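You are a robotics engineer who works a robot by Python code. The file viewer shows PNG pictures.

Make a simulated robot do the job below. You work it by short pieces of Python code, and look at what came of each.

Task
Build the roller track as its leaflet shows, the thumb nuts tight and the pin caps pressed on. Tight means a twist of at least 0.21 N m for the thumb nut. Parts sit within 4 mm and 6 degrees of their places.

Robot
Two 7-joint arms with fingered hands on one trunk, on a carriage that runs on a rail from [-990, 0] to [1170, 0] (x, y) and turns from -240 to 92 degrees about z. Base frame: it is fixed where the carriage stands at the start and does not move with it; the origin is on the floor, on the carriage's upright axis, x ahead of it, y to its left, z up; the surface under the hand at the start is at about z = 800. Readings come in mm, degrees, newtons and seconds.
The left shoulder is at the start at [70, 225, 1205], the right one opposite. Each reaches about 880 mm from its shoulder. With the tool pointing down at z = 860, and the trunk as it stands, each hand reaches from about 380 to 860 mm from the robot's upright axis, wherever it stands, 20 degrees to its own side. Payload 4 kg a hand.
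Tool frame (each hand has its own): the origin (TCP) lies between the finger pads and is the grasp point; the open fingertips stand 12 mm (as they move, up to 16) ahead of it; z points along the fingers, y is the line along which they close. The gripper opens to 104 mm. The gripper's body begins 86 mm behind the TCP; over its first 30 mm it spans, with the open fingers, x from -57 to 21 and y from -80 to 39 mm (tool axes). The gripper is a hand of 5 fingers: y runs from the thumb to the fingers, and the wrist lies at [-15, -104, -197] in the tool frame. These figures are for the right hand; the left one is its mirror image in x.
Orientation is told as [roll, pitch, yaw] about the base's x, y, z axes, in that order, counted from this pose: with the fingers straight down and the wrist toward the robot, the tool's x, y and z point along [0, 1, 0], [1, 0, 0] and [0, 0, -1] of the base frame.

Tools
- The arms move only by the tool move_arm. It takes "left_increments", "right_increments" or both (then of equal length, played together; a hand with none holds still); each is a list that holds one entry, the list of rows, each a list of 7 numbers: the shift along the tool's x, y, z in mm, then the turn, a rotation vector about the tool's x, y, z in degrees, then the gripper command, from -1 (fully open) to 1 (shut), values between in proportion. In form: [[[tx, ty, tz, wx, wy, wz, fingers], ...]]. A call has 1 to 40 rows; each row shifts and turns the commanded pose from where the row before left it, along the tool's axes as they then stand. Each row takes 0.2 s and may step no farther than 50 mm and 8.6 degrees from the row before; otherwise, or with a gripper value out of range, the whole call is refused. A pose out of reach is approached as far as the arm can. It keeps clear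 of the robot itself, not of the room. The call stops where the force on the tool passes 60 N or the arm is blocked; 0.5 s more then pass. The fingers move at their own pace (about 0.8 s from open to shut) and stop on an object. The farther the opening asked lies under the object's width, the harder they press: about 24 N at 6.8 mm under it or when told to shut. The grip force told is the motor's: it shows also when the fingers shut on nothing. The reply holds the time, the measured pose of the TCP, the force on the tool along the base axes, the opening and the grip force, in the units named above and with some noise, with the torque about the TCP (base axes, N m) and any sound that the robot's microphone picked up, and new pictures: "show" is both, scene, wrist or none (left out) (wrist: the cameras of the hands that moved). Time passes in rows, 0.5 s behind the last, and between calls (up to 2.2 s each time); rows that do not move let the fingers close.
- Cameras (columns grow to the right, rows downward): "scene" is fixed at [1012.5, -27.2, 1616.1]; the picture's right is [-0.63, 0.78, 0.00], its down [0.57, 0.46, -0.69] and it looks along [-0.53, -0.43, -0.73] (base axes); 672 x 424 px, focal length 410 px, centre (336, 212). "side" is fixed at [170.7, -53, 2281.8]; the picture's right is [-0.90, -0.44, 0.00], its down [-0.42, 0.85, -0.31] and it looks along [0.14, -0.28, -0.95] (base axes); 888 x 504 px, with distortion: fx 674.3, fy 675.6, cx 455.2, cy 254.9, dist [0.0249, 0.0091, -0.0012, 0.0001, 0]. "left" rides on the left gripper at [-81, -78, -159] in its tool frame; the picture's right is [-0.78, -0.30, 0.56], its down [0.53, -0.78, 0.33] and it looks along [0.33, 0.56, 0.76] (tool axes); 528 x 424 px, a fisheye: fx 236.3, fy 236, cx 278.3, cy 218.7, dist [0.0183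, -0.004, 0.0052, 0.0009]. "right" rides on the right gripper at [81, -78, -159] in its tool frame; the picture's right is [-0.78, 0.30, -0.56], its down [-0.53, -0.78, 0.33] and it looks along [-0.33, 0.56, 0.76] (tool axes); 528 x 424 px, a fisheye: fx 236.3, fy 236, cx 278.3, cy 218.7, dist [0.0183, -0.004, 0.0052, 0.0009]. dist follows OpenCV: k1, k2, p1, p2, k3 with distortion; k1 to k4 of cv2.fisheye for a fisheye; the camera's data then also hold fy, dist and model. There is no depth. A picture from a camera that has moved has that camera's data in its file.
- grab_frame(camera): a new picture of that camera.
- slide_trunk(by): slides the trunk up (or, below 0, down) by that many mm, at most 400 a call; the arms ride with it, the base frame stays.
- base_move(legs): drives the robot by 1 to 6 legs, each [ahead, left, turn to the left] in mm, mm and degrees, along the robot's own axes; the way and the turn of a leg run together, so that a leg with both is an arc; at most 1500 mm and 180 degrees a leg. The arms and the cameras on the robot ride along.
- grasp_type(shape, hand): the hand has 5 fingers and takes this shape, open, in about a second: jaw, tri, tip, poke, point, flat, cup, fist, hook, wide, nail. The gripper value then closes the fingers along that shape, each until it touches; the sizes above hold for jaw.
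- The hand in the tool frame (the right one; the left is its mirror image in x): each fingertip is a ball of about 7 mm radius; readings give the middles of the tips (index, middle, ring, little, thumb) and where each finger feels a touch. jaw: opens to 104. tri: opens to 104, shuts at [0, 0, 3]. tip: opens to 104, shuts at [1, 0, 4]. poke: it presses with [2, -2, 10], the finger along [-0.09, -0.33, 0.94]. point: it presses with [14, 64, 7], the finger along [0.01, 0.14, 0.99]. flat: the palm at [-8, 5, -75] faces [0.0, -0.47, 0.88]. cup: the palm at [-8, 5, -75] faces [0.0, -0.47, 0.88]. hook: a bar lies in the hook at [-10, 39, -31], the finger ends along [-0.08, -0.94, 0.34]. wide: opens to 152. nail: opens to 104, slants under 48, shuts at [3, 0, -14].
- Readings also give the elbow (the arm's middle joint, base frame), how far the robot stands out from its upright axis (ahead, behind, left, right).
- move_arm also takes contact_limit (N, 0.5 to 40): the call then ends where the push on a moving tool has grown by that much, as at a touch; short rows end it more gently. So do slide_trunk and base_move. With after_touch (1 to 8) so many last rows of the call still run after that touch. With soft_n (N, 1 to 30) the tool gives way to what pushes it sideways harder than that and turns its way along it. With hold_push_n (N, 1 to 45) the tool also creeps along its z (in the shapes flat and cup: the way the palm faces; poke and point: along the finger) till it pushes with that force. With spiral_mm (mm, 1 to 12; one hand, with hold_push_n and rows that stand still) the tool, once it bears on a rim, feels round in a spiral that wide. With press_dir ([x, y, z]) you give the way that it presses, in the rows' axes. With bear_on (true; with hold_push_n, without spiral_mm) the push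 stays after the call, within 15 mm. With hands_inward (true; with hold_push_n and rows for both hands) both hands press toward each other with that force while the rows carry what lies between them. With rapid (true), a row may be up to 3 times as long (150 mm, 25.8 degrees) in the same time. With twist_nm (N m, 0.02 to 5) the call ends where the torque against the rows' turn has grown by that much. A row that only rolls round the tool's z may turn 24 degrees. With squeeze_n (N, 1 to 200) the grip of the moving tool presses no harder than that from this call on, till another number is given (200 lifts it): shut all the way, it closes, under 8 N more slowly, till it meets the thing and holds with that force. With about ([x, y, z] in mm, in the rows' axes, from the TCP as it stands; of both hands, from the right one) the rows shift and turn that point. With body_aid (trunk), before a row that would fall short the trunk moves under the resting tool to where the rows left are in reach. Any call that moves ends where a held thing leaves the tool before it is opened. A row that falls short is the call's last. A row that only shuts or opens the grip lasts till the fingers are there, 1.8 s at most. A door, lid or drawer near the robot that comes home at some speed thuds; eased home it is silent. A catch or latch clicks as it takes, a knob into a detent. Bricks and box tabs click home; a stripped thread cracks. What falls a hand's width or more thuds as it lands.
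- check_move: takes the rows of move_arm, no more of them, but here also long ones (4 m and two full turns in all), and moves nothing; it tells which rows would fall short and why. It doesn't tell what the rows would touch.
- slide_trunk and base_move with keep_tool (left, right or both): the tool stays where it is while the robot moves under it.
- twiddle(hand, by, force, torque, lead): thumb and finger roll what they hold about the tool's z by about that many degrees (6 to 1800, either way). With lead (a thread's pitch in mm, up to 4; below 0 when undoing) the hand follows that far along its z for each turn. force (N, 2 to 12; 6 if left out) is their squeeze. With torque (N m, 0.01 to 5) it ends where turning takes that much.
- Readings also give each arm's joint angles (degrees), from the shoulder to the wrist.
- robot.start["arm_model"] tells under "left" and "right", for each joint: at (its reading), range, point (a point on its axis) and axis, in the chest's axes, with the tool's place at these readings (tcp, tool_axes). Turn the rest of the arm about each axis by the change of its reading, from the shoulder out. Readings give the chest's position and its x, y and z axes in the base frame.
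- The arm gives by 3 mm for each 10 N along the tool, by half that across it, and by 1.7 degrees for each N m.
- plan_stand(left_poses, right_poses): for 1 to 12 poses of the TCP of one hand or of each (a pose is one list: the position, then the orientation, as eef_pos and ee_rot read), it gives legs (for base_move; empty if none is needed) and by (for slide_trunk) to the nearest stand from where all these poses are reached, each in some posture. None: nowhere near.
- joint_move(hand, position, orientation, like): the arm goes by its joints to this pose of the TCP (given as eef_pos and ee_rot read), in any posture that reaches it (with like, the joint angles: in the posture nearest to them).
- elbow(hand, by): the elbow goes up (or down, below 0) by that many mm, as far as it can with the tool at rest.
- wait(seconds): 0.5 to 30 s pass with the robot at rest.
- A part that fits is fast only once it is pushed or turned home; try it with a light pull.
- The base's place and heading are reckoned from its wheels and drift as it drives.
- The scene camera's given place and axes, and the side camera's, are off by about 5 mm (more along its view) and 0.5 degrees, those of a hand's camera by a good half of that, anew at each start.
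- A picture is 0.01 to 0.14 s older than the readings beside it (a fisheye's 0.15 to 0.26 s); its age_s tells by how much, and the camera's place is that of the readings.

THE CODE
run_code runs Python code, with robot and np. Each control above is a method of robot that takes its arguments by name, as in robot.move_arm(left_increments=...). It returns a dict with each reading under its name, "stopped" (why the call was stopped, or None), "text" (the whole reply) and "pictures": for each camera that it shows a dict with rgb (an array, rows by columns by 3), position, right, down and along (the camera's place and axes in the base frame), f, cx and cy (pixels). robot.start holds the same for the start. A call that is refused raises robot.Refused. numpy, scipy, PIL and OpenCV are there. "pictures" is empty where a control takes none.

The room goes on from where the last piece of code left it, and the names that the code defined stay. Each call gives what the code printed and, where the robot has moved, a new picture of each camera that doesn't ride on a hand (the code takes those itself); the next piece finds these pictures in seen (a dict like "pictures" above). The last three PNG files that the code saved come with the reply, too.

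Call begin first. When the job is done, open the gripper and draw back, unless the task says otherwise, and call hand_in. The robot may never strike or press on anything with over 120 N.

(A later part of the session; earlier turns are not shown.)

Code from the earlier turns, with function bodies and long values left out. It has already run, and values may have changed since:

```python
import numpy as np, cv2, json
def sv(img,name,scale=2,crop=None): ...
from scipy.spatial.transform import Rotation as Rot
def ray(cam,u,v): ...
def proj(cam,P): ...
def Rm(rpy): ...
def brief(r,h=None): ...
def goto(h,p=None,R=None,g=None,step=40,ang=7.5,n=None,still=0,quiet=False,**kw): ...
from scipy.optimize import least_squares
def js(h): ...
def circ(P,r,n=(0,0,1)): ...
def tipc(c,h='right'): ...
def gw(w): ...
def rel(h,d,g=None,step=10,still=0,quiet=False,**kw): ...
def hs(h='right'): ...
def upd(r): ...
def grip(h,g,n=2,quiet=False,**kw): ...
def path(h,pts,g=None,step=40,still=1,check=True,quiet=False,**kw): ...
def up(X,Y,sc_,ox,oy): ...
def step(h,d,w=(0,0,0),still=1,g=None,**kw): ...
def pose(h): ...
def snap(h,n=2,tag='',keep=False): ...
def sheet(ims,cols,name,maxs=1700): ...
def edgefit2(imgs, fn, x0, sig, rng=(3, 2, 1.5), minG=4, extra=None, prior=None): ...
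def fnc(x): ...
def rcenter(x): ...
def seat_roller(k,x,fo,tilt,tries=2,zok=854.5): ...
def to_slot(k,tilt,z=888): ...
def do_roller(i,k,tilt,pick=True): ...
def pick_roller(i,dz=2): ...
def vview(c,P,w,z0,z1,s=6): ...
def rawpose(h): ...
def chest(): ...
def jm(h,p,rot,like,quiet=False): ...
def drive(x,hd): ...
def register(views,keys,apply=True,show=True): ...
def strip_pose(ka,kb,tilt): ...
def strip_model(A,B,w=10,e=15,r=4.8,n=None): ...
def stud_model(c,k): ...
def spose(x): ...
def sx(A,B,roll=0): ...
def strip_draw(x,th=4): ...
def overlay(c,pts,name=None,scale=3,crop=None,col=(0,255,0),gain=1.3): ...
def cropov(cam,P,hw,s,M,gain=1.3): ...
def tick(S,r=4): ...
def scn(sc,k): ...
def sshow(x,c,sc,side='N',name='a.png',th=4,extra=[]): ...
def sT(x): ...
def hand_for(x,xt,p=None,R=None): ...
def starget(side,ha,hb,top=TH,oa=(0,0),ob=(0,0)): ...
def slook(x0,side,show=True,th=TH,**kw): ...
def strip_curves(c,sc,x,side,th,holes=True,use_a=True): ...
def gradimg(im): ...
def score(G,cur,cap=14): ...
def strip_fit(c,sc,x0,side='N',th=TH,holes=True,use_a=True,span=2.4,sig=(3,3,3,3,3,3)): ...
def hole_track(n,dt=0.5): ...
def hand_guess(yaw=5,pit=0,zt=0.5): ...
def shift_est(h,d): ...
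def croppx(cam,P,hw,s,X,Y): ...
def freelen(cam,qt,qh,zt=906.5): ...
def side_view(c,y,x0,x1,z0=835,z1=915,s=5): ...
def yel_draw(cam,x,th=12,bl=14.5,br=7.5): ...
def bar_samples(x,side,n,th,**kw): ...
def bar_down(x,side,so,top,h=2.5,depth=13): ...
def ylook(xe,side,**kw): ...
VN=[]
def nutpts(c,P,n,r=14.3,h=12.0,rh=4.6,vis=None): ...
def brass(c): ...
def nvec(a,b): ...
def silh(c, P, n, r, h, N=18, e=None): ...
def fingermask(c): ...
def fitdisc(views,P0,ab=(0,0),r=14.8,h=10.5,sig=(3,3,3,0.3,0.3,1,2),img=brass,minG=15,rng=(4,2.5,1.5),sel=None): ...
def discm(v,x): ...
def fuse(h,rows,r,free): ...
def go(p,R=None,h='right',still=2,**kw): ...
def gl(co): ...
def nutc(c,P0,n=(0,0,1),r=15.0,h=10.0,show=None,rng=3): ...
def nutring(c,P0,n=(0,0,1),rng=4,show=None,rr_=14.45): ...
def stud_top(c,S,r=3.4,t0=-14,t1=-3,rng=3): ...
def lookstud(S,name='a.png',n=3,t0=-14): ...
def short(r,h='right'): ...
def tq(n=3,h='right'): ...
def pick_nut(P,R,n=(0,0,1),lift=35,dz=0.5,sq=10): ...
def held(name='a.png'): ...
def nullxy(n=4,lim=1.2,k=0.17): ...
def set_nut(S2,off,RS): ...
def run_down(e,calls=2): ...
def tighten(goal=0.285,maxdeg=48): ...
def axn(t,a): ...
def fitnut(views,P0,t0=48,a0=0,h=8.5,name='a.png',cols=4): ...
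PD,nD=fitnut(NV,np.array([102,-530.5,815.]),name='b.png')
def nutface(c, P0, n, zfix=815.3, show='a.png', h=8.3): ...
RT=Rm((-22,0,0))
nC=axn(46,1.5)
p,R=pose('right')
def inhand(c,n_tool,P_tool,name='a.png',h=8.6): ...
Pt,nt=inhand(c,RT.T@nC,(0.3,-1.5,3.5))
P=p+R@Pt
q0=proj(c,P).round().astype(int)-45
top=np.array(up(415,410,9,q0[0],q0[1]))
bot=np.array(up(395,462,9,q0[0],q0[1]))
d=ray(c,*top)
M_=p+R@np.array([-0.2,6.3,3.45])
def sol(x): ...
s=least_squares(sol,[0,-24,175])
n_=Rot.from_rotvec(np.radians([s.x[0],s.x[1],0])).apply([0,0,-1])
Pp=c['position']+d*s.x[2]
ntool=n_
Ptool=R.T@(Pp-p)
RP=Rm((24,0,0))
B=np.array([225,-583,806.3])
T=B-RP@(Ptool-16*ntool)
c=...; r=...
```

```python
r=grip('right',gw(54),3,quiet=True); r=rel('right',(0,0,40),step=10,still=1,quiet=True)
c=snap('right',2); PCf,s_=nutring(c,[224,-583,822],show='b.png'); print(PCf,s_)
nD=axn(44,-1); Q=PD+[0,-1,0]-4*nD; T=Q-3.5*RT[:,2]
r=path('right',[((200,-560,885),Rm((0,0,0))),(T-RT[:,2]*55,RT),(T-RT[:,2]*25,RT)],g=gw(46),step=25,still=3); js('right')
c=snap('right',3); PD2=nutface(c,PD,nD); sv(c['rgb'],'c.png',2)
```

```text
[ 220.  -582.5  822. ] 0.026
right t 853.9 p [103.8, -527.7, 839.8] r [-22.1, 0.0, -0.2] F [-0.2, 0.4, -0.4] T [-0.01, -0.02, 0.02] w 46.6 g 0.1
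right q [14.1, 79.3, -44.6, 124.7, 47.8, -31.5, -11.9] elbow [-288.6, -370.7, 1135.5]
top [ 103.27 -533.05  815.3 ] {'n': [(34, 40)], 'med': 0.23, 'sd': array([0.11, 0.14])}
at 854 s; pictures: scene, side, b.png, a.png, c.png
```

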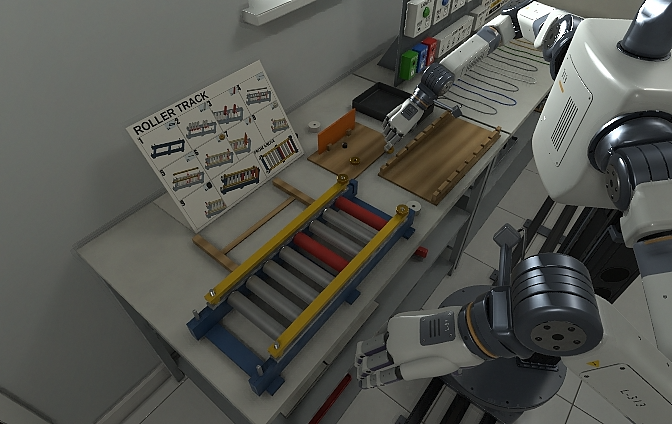

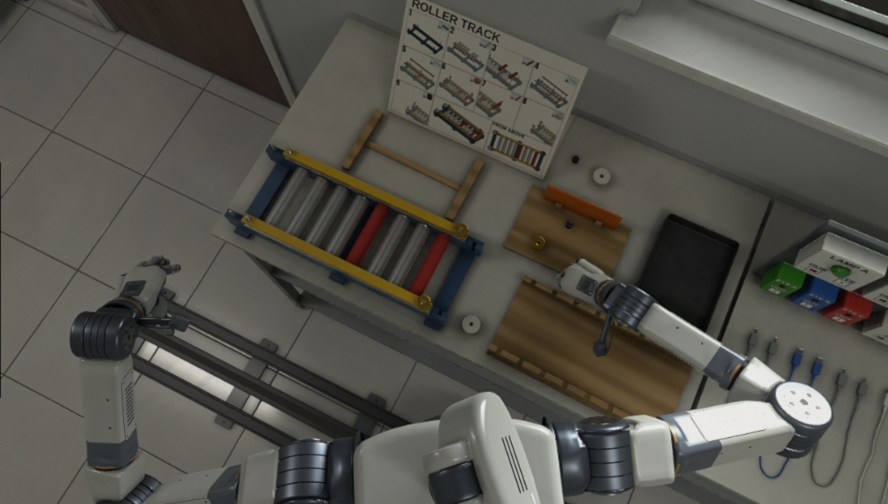

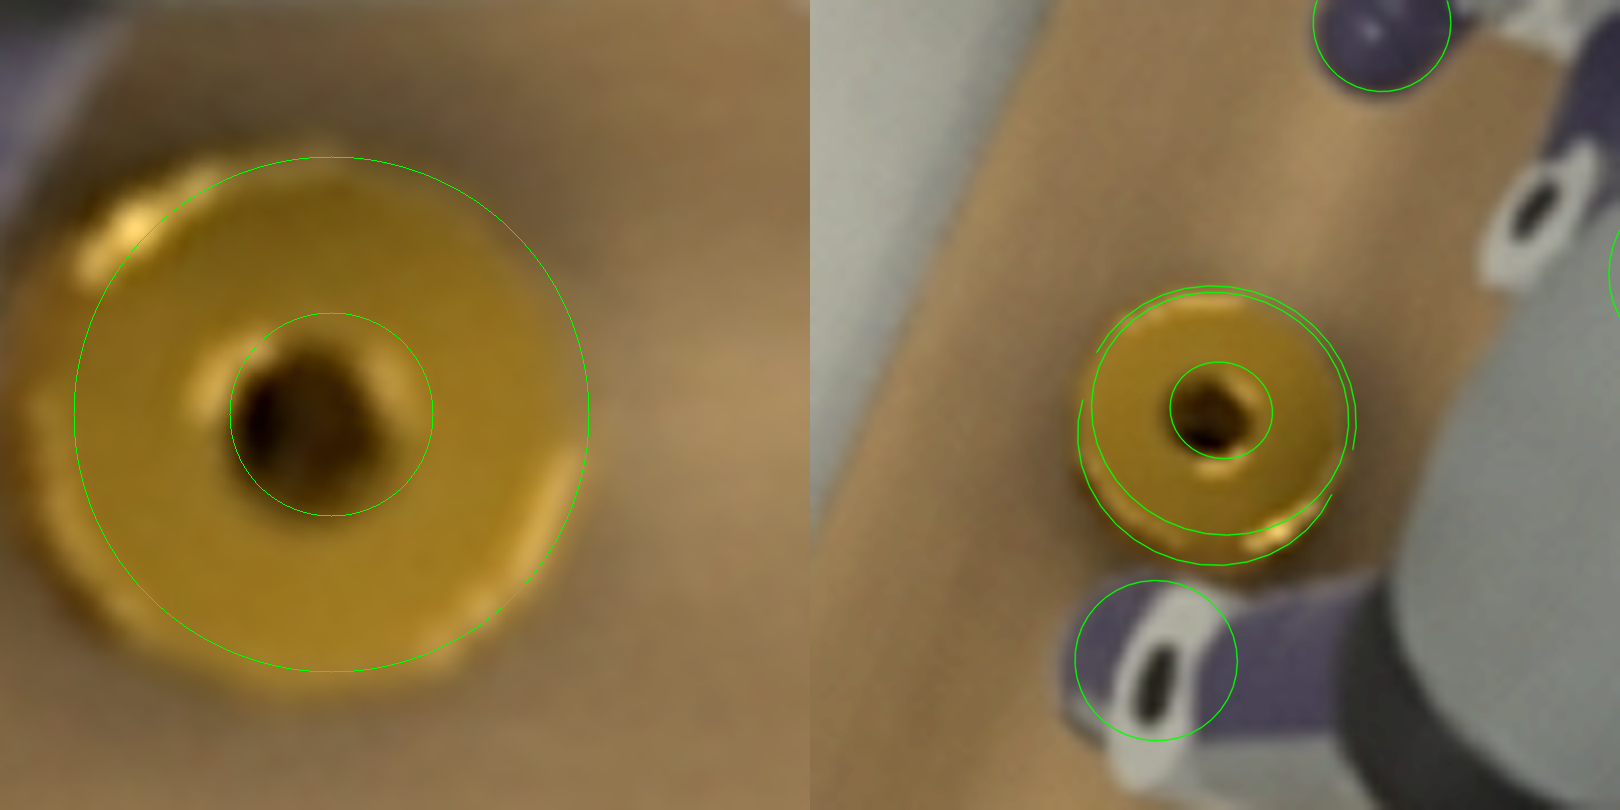

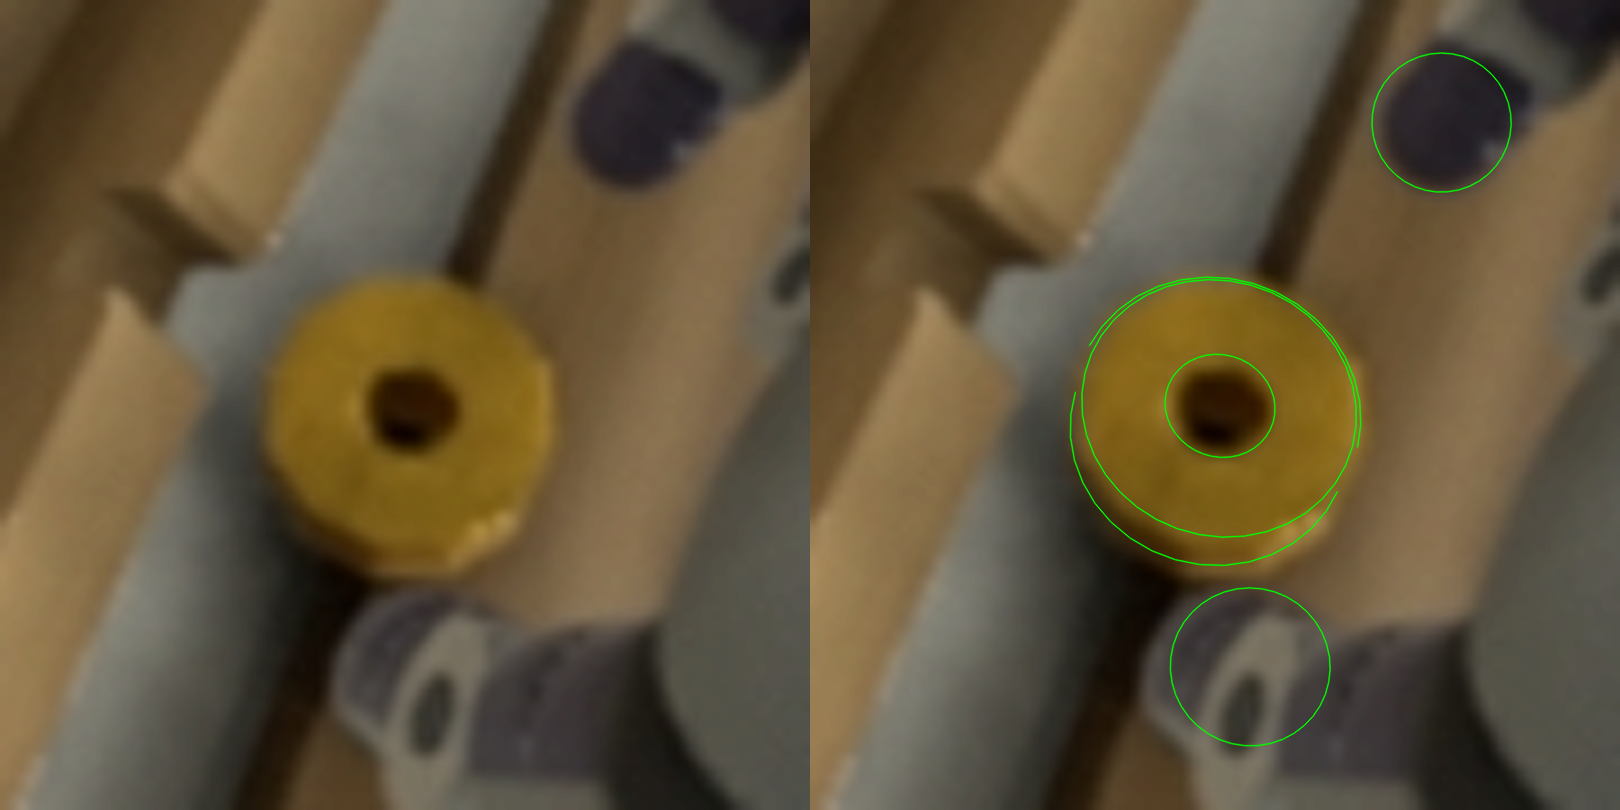

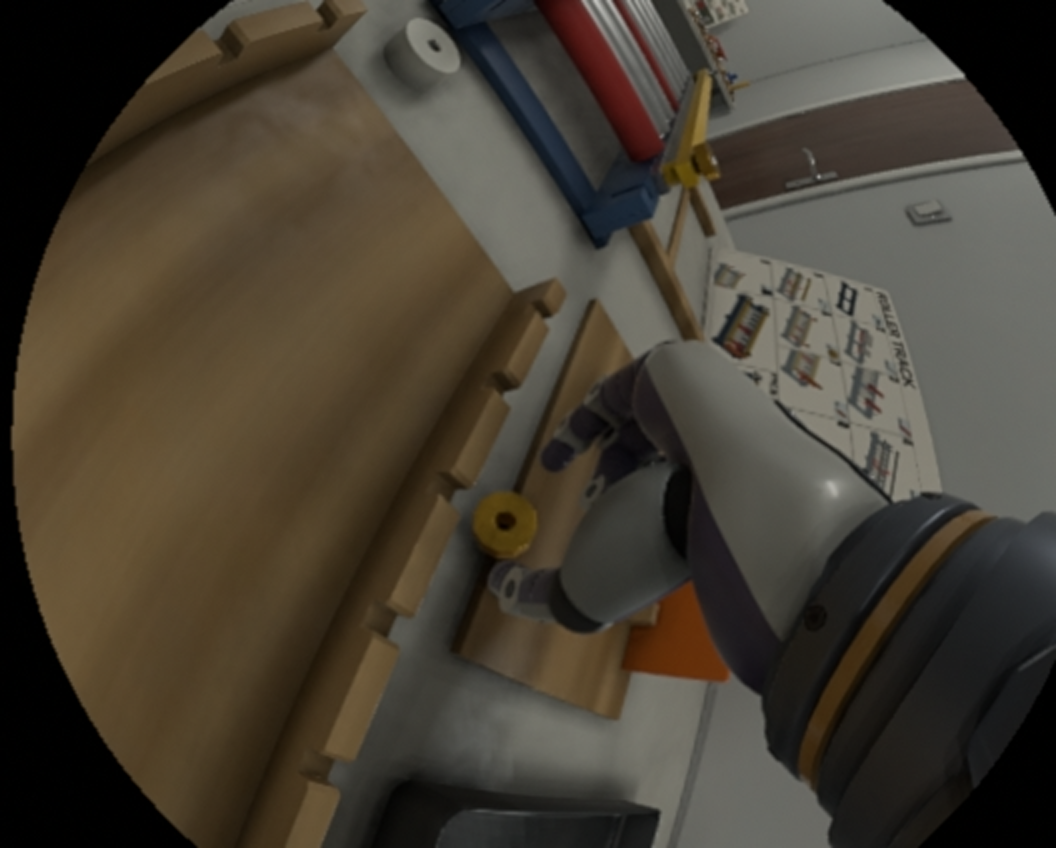

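```python
Q=PD2+[-0.5,0,0]-2.6*nD; T=Q-3.6*RT[:,2]+0.6*RT[:,1]+0.3*RT[:,0]
go(T-RT[:,2]*12,RT,step=10)
r=goto('right',T,RT,step=2,still=1,contact_limit=2.5); hs()
c=snap('right',3); PD3=nutface(c,PD2,nD); p,R=pose('right'); e=R.T@(PD3-2.6*nD-p); print(e)
if np.abs(e-[0,-1,3.6]).max()<2.5:
    r=grip('right',1,4,squeeze_n=10); hs()
    c=snap('right',2); sv(c['rgb'],'b.png',9,(220,205,310,295))
```

```text
right t 856.4 p [104.3, -533.8, 817.0] r [-22.0, 0.0, 0.3] F [-0.3, -0.1, 0.0] T [-0.01, 0.0, 0.02] w 46.6 g 0.1
  tips [[0.0, 29.8, 4.3], [-9.3, -4.4, -47.4], [-25.7, -7.2, -54.7], [-36.3, -8.0, -61.7], [-0.4, -29.8, 3.8]] touch None
top [ 101.76 -532.59  815.3 ] {'n': [(31, 40)], 'med': 0.21, 'sd': array([0.11, 0.16])}
[ 0.04 -1.96  3.42]
right t 859.2 p [104.3, -533.8, 817.2] r [-22.0, 0.0, 0.3] F [-0.2, 0.7, 0.4] T [-0.01, 0.03, -0.01] w 24.5 g 9.4
  tips [[1.9, 19.3, 3.9], [-8.5, -4.2, -58.2], [-25.6, -5.5, -64.6], [-35.9, -6.2, -69.9], [-0.1, -19.1, 2.7]] touch [[1.2, 14.2, 3.4], None, None, None, [0.9, -12.6, 3.6]]
at 859 s; pictures: scene, side, a.png, b.png
```

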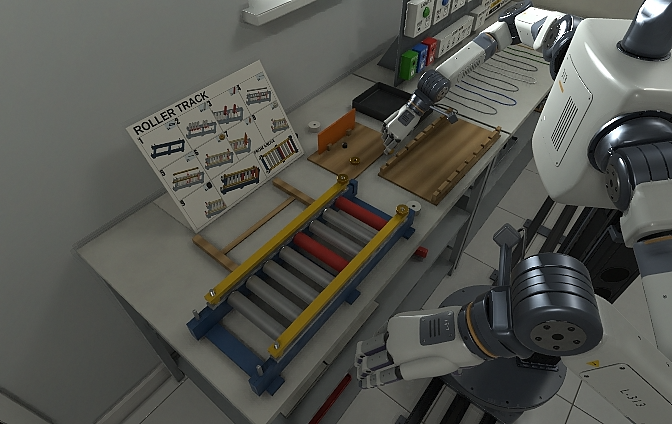

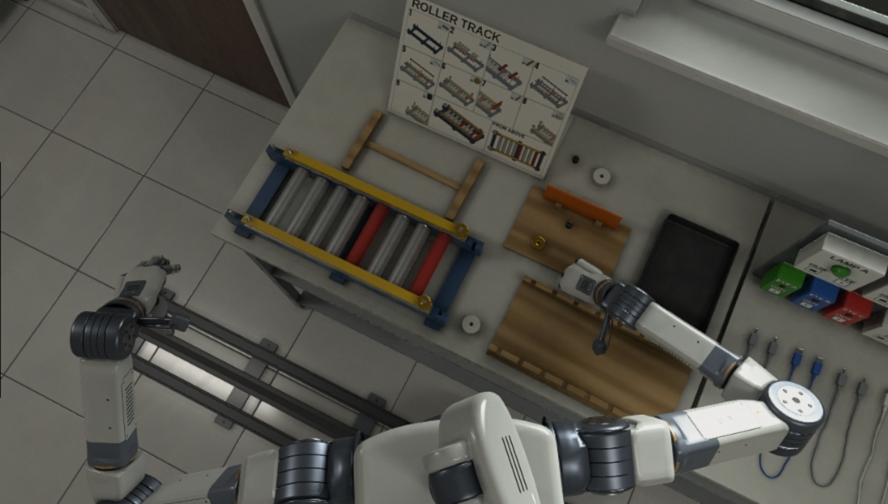

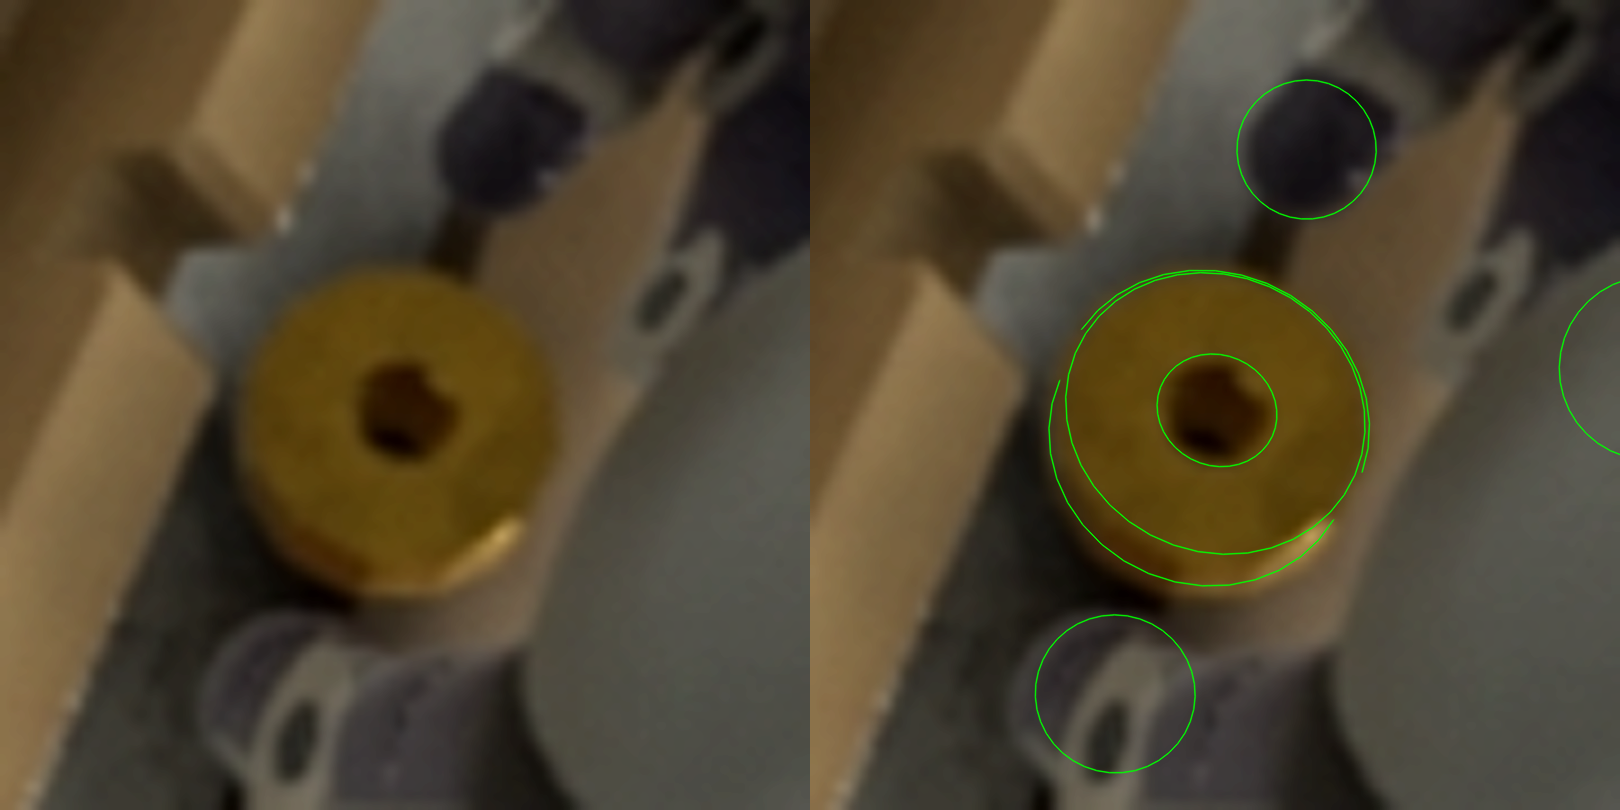

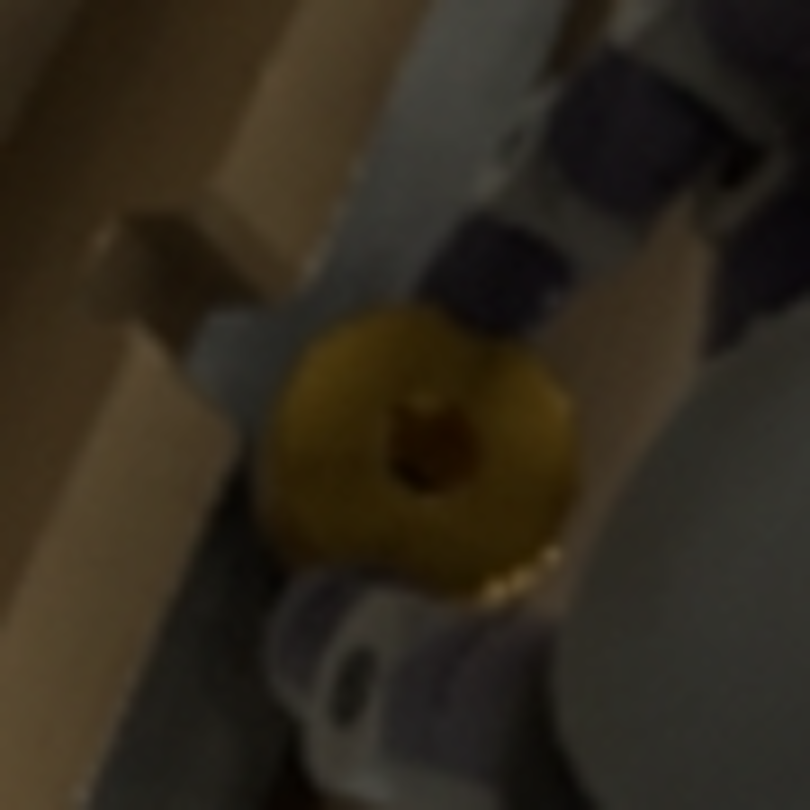

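```python
r=rel('right',(0,5,40),step=7,still=2); hs()
c=snap('right',2); i0=cropov(c,pose('right')[0],45,9,[],gain=1.8)
ntool=RT.T@nD; Ptool=np.array([0.5,0,3.4])+2.6*ntool
RP=Rm((22,0,0)); B=np.array([135,-580,806.3]); T=B-RP@(Ptool-16*ntool); print(T,RP@ntool)
r=path('right',[((125,-550,875),Rm((-3,0,0))),(T+[0,0,40],RP),(T+[0,0,9],RP)],step=20,still=2); js('right'); hs()
if r is not None:
    r=rel('right',(0,0,-13),step=1.5,contact_limit=2.5); hs(); print(pose('right')[0])
    c=snap('right',2); sheet([i0,cropov(c,pose('right')[0],45,9,[],gain=1.6)],2,'a.png')
```

```text
right t 860.9 p [103.4, -528.8, 857.2] r [-22.0, 0.0, 0.3] F [1.1, 1.2, 0.2] T [-0.06, 0.0, 0.0] w 24.5 g 10.1
  tips [[1.9, 19.3, 3.9], [-7.9, -3.2, -59.8], [-25.0, -4.4, -66.3], [-36.8, -4.9, -69.9], [0.4, -18.8, 3.0]] touch [[0.3, 14.7, 4.1], None, None, None, [1.5, -12.7, 2.7]]
[ 135.16 -581.74  822.66] [ 0.01 -0.    1.  ]
right t 863.2 p [135.1, -584.2, 831.7] r [22.3, -0.1, 0.0] F [-0.2, 0.1, -0.8] T [-0.01, -0.02, 0.04] w 24.9 g 9.9
right q [39.0, 54.8, -45.8, 78.4, 106.0, -73.3, -46.4] elbow [-180.2, -434.8, 1052.6]
  tips [[0.6, 19.2, 4.5], [-7.9, -3.2, -59.8], [-25.0, -4.4, -66.3], [-36.8, -4.9, -69.9], [1.3, -18.2, 3.3]] touch [[-0.1, 14.5, 3.2], None, None, None, [0.9, -13.3, 2.9]]
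right t 865.6 p [134.1, -581.2, 821.8] r [22.2, -0.1, 0.1] F [-0.7, 0.6, 0.1] T [-0.01, -0.02, -0.03] w 25.0 g 10.6
  STOPPED: stopped in row 9 (right hand): the force on the tool changed by as much as was asked; the commanded pose now lies on the row's line, as far along as the tool got
  tips [[0.1, 18.6, 3.4], [-7.9, -3.2, -59.8], [-25.0, -4.4, -66.3], [-36.8, -4.9, -69.9], [0.7, -18.5, 2.5]] touch [[0.1, 13.7, 3.3], None, None, None, [0.0, -13.6, 3.1]]
[ 134.26 -580.37  821.33]
at 866 s; pictures: scene, side, a.png
```

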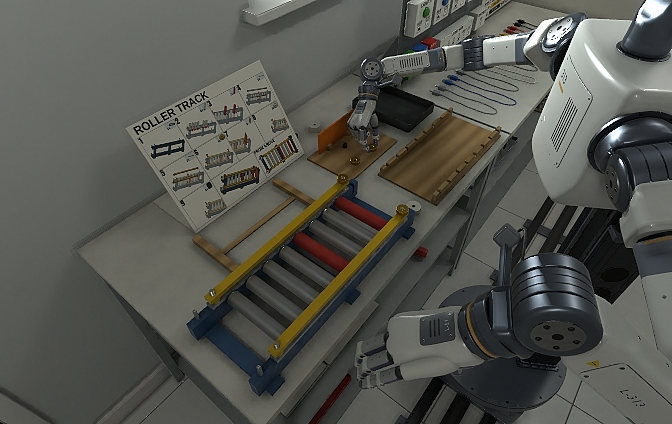

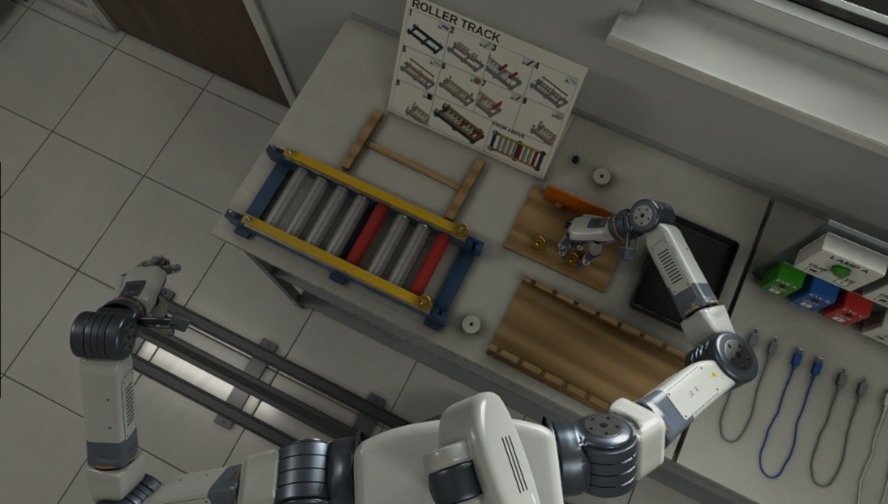

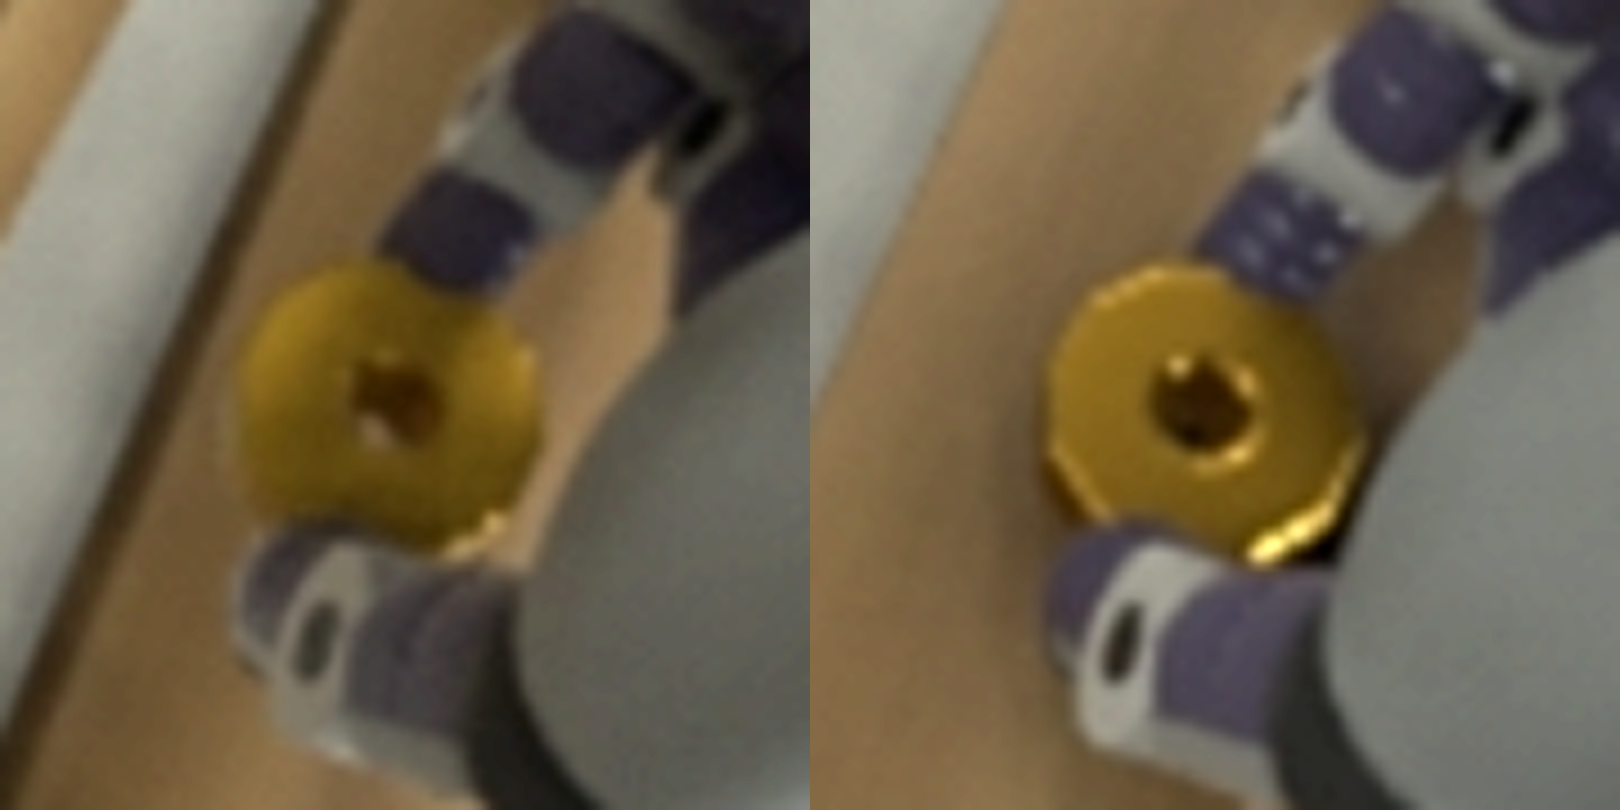

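```python
r=grip('right',gw(50),3,quiet=True); r=rel('right',(0,0,35),step=10,still=1,quiet=True)
RB=Rm((0,0,-20))
r=path('right',[((134,-580,862),RB),((134,-580,842),RB)],step=20,still=3); r=upd(robot.wait(seconds=1))
c=snap('right',2); P,s_=nutring(c,[134,-580,822],rng=7); print(P,s_)
off=pick_nut(P,RB)
v=VN[0]; sv(v['rgb'],'b.png',3,(150,0,450,150))
```

```text
right t 870.0 p [134.3, -581.3, 842.4] r [0.0, 0.0, -20.1] F [-0.4, 0.1, 0.5] T [0.03, 0.01, 0.02] w 51.0 g 0.1
[ 133.75 -579.25  822.  ] 0.065
in tool [-0.14 -0.28 -0.76] 0.073
  tips [[0.2, 18.8, 2.9], [-8.3, -3.1, -55.9], [-25.4, -5.6, -62.1], [-35.2, -7.0, -68.0], [-0.3, -21.3, 3.1]] touch [[2.5, 14.4, 4.4], None, None, None, [1.0, -15.9, 3.2]]
right t 877.8 p [134.6, -583.1, 855.8] r [0.0, 0.0, -20.1] F [0.1, 0.2, -0.4] T [-0.03, 0.0, -0.03] w 24.8 g 4.2
  tips [[0.2, 18.8, 2.9], [-8.3, -3.1, -55.9], [-25.3, -6.3, -64.0], [-35.2, -7.0, -68.0], [-0.1, -21.8, 3.2]] touch [[0.2, 14.7, 3.5], None, None, None, [2.8, -16.2, 3.3]]
held at [ 1.11 -0.87 -0.5 ] 0.055
at 878 s; pictures: scene, side, a.png, b.png
```

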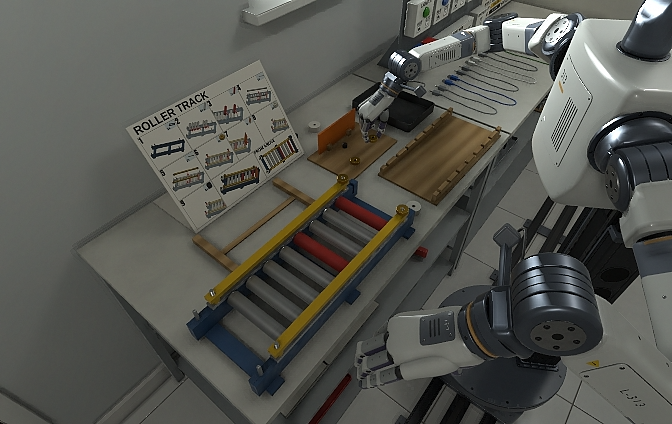

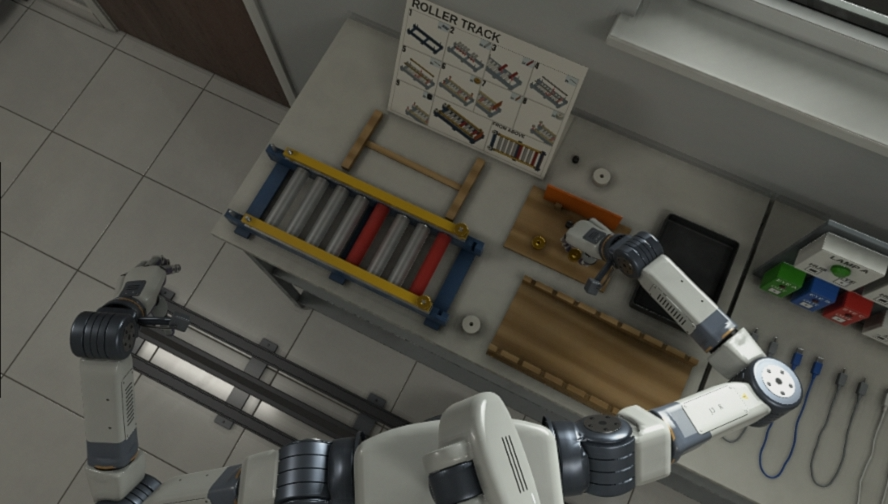

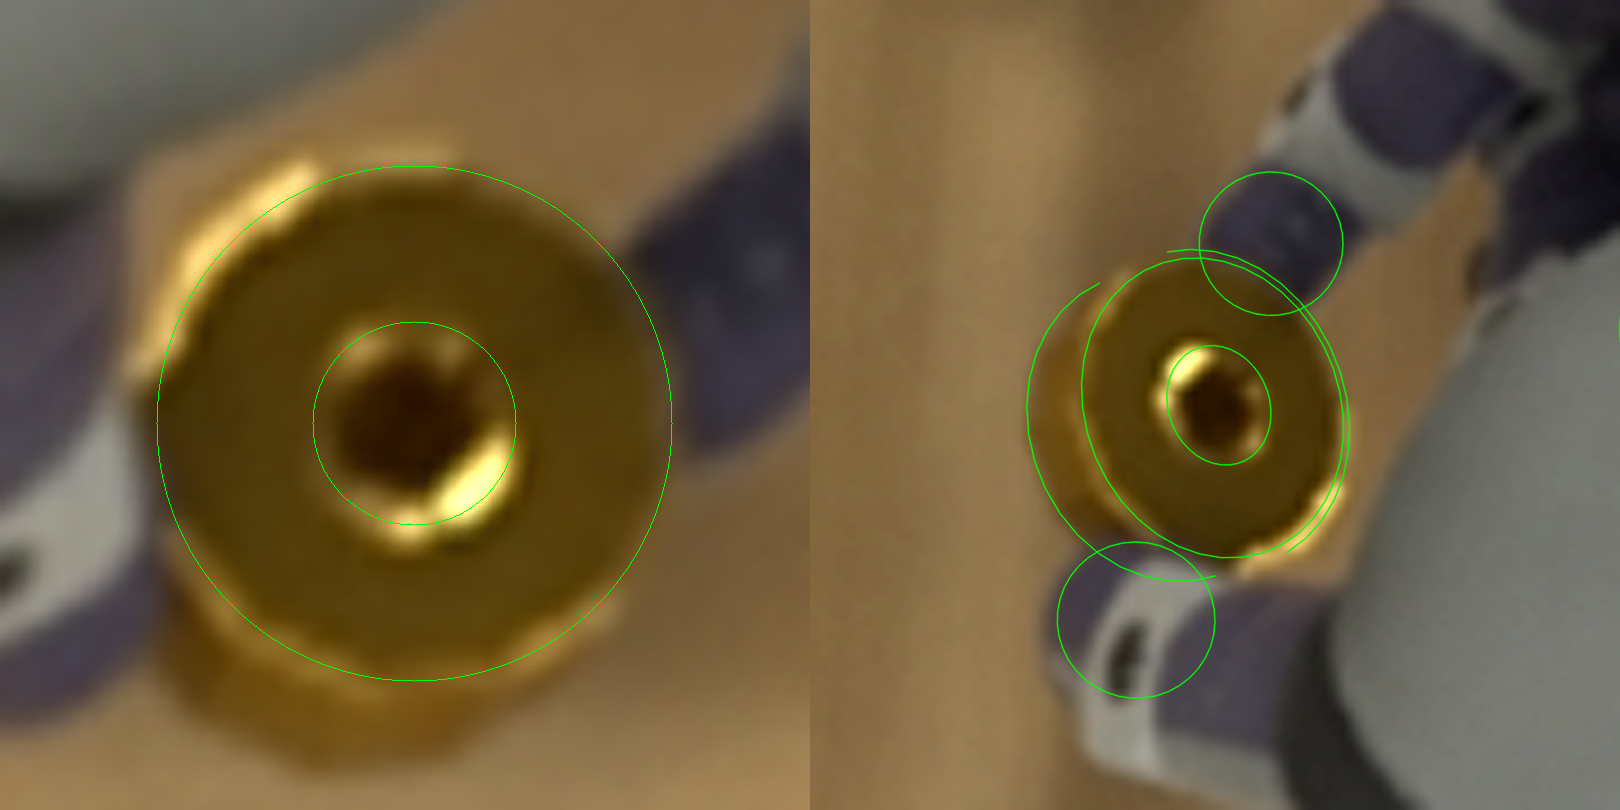

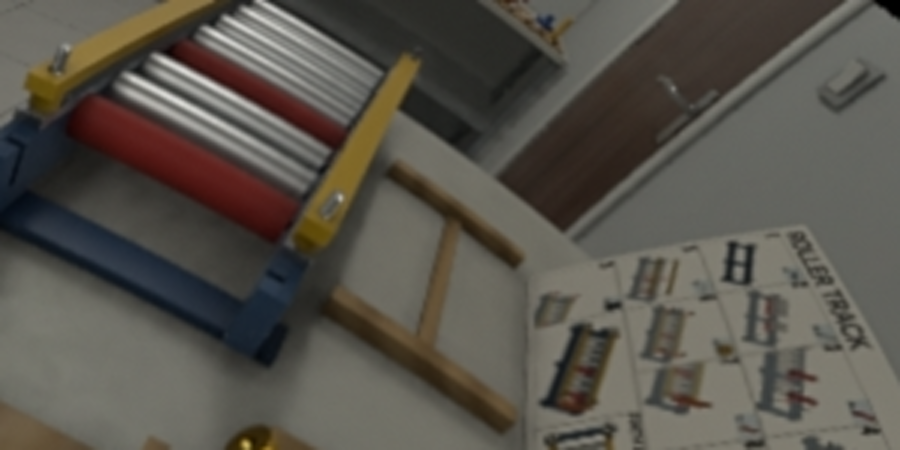

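```python
r=grip('right',1,3,squeeze_n=10); hs(); off=held()
if r['right_grasp_force']<7:
    r=upd(robot.wait(seconds=1.5)); brief(r,'right'); hs()
```

```text
right t 878.5 p [134.7, -583.1, 855.7] r [0.0, 0.0, -20.1] F [-0.9, -0.6, -0.3] T [0.0, 0.0, 0.01] w 24.5 g 4.4
  tips [[0.2, 18.8, 2.9], [-8.3, -3.1, -55.9], [-24.1, -4.7, -63.0], [-35.2, -7.0, -68.0], [-1.1, -22.1, 3.0]] touch [[1.2, 14.6, 3.7], None, None, None, [0.8, -15.6, 3.3]]
held at [ 1.11 -0.87 -0.5 ] 0.056
right t 880.0 p [134.7, -583.1, 855.7] r [0.0, 0.0, -20.1] F [0.0, 0.6, -1.3] T [-0.02, 0.0, 0.0] w 24.4 g 4.9
  tips [[0.2, 18.8, 2.9], [-8.3, -3.1, -55.9], [-24.1, -4.7, -63.0], [-35.2, -7.0, -68.0], [0.0, -22.7, 2.7]] touch [[1.2, 14.1, 4.0], None, None, None, [0.7, -16.2, 3.6]]
at 880 s; pictures: scene, side, a.png
```

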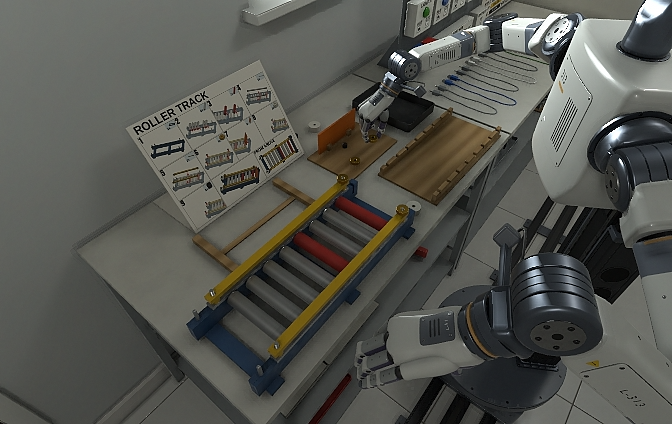

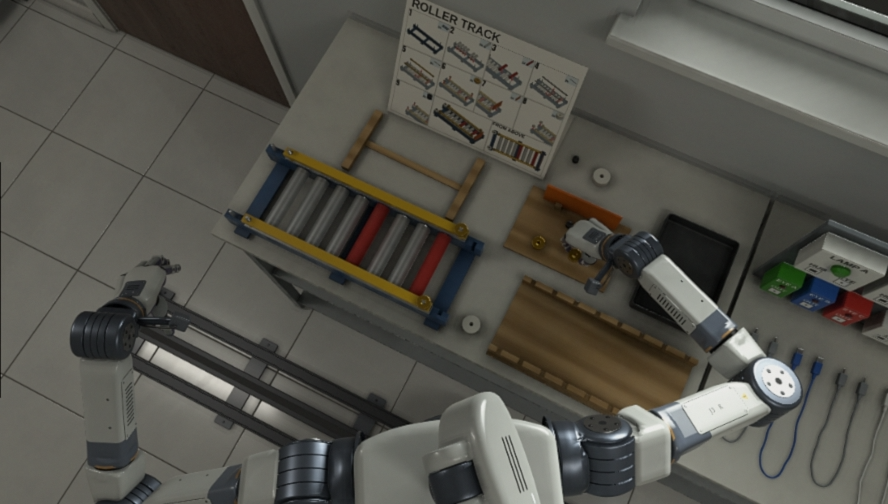

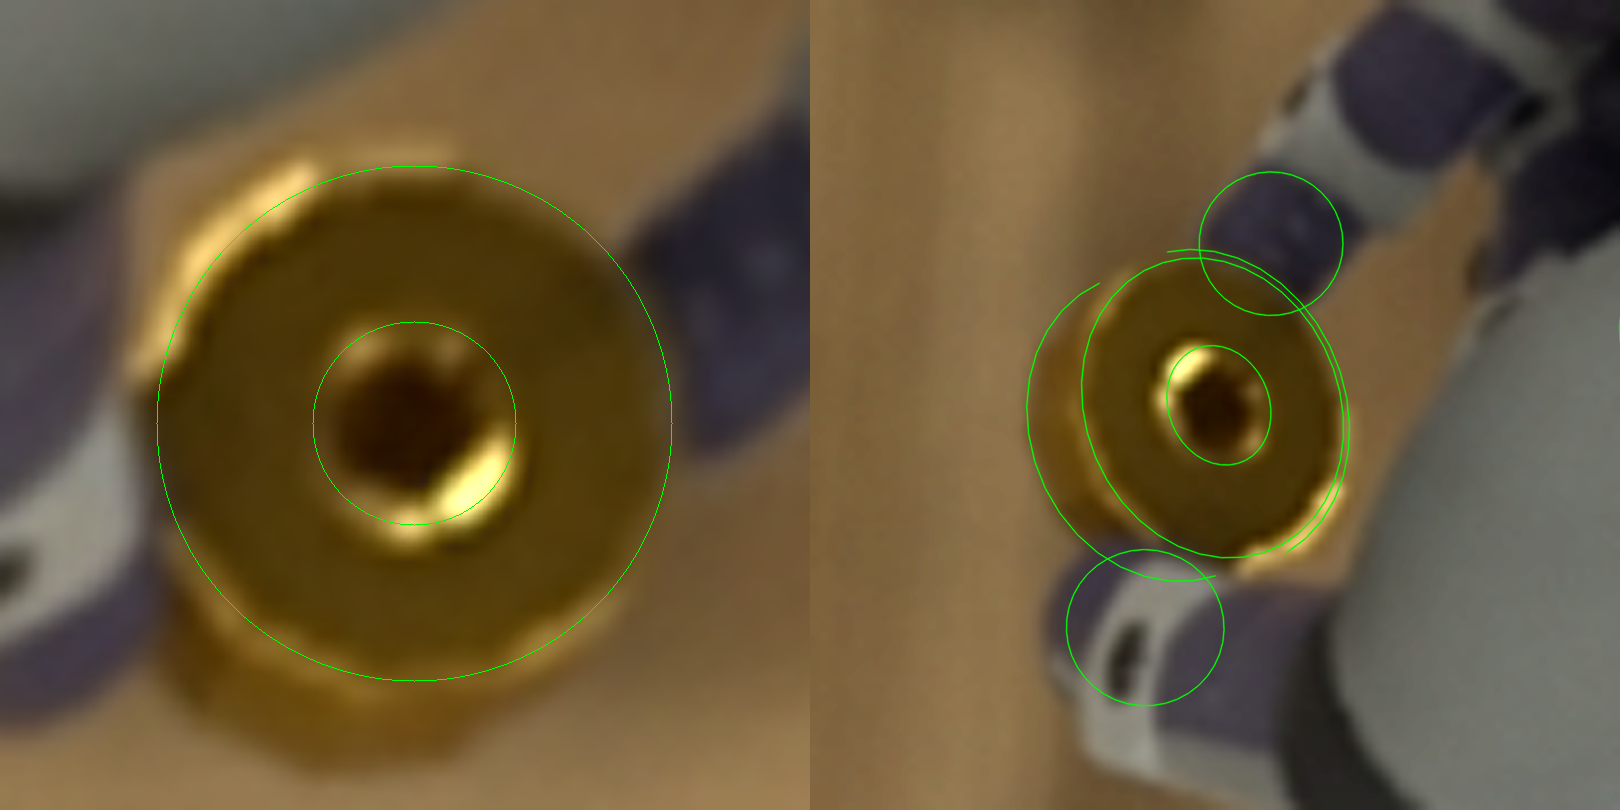

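```python
rel('right',(0,0,-28),step=8,quiet=True); r=rel('right',(0,0,-10),step=1.5,contact_limit=2.5)
r=grip('right',gw(50),3,quiet=True); r=rel('right',(0,0,16),step=8,still=1,quiet=True)
p,R=pose('right'); RB=Rm((0,0,-35)); go(p,RB)
c=snap('right',2); P,s_=nutring(c,[p[0],p[1],822],rng=6); print(P,s_)
off=pick_nut(P,RB)
```

```text
right t 883.4 p [135.6, -582.0, 820.7] r [0.0, 0.0, -20.1] F [0.3, -0.6, 2.2] T [0.01, -0.02, -0.04] w 25.0 g 5.2
  STOPPED: stopped in row 7 (right hand): the force on the tool changed by as much as was asked; the commanded pose now lies on the row's line, as far along as the tool got
[ 133.71 -579.82  822.  ] 0.057
in tool [ 0.66 -1.25 -0.34] 0.07
  tips [[0.1, 16.9, 3.9], [-8.8, -3.4, -56.0], [-25.0, -6.6, -64.2], [-35.9, -6.7, -68.0], [-0.2, -21.1, 2.4]] touch [[-0.1, 13.6, 4.3], None, None, None, [-1.2, -15.6, 3.1]]
right t 893.0 p [134.8, -580.5, 856.6] r [0.0, 0.0, -35.1] F [-0.6, -0.6, -0.2] T [0.01, 0.01, -0.03] w 22.7 g 9.4
  tips [[0.1, 16.9, 3.9], [-8.8, -2.7, -58.7], [-25.2, -5.4, -64.7], [-36.6, -6.0, -69.6], [-0.2, -21.1, 2.4]] touch [[-0.2, 13.5, 3.4], None, None, None, [-0.7, -14.7, 2.9]]
held at [ 0.27 -1.49 -0.5 ] 0.043
at 893 s; pictures: scene, side, a.png
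```

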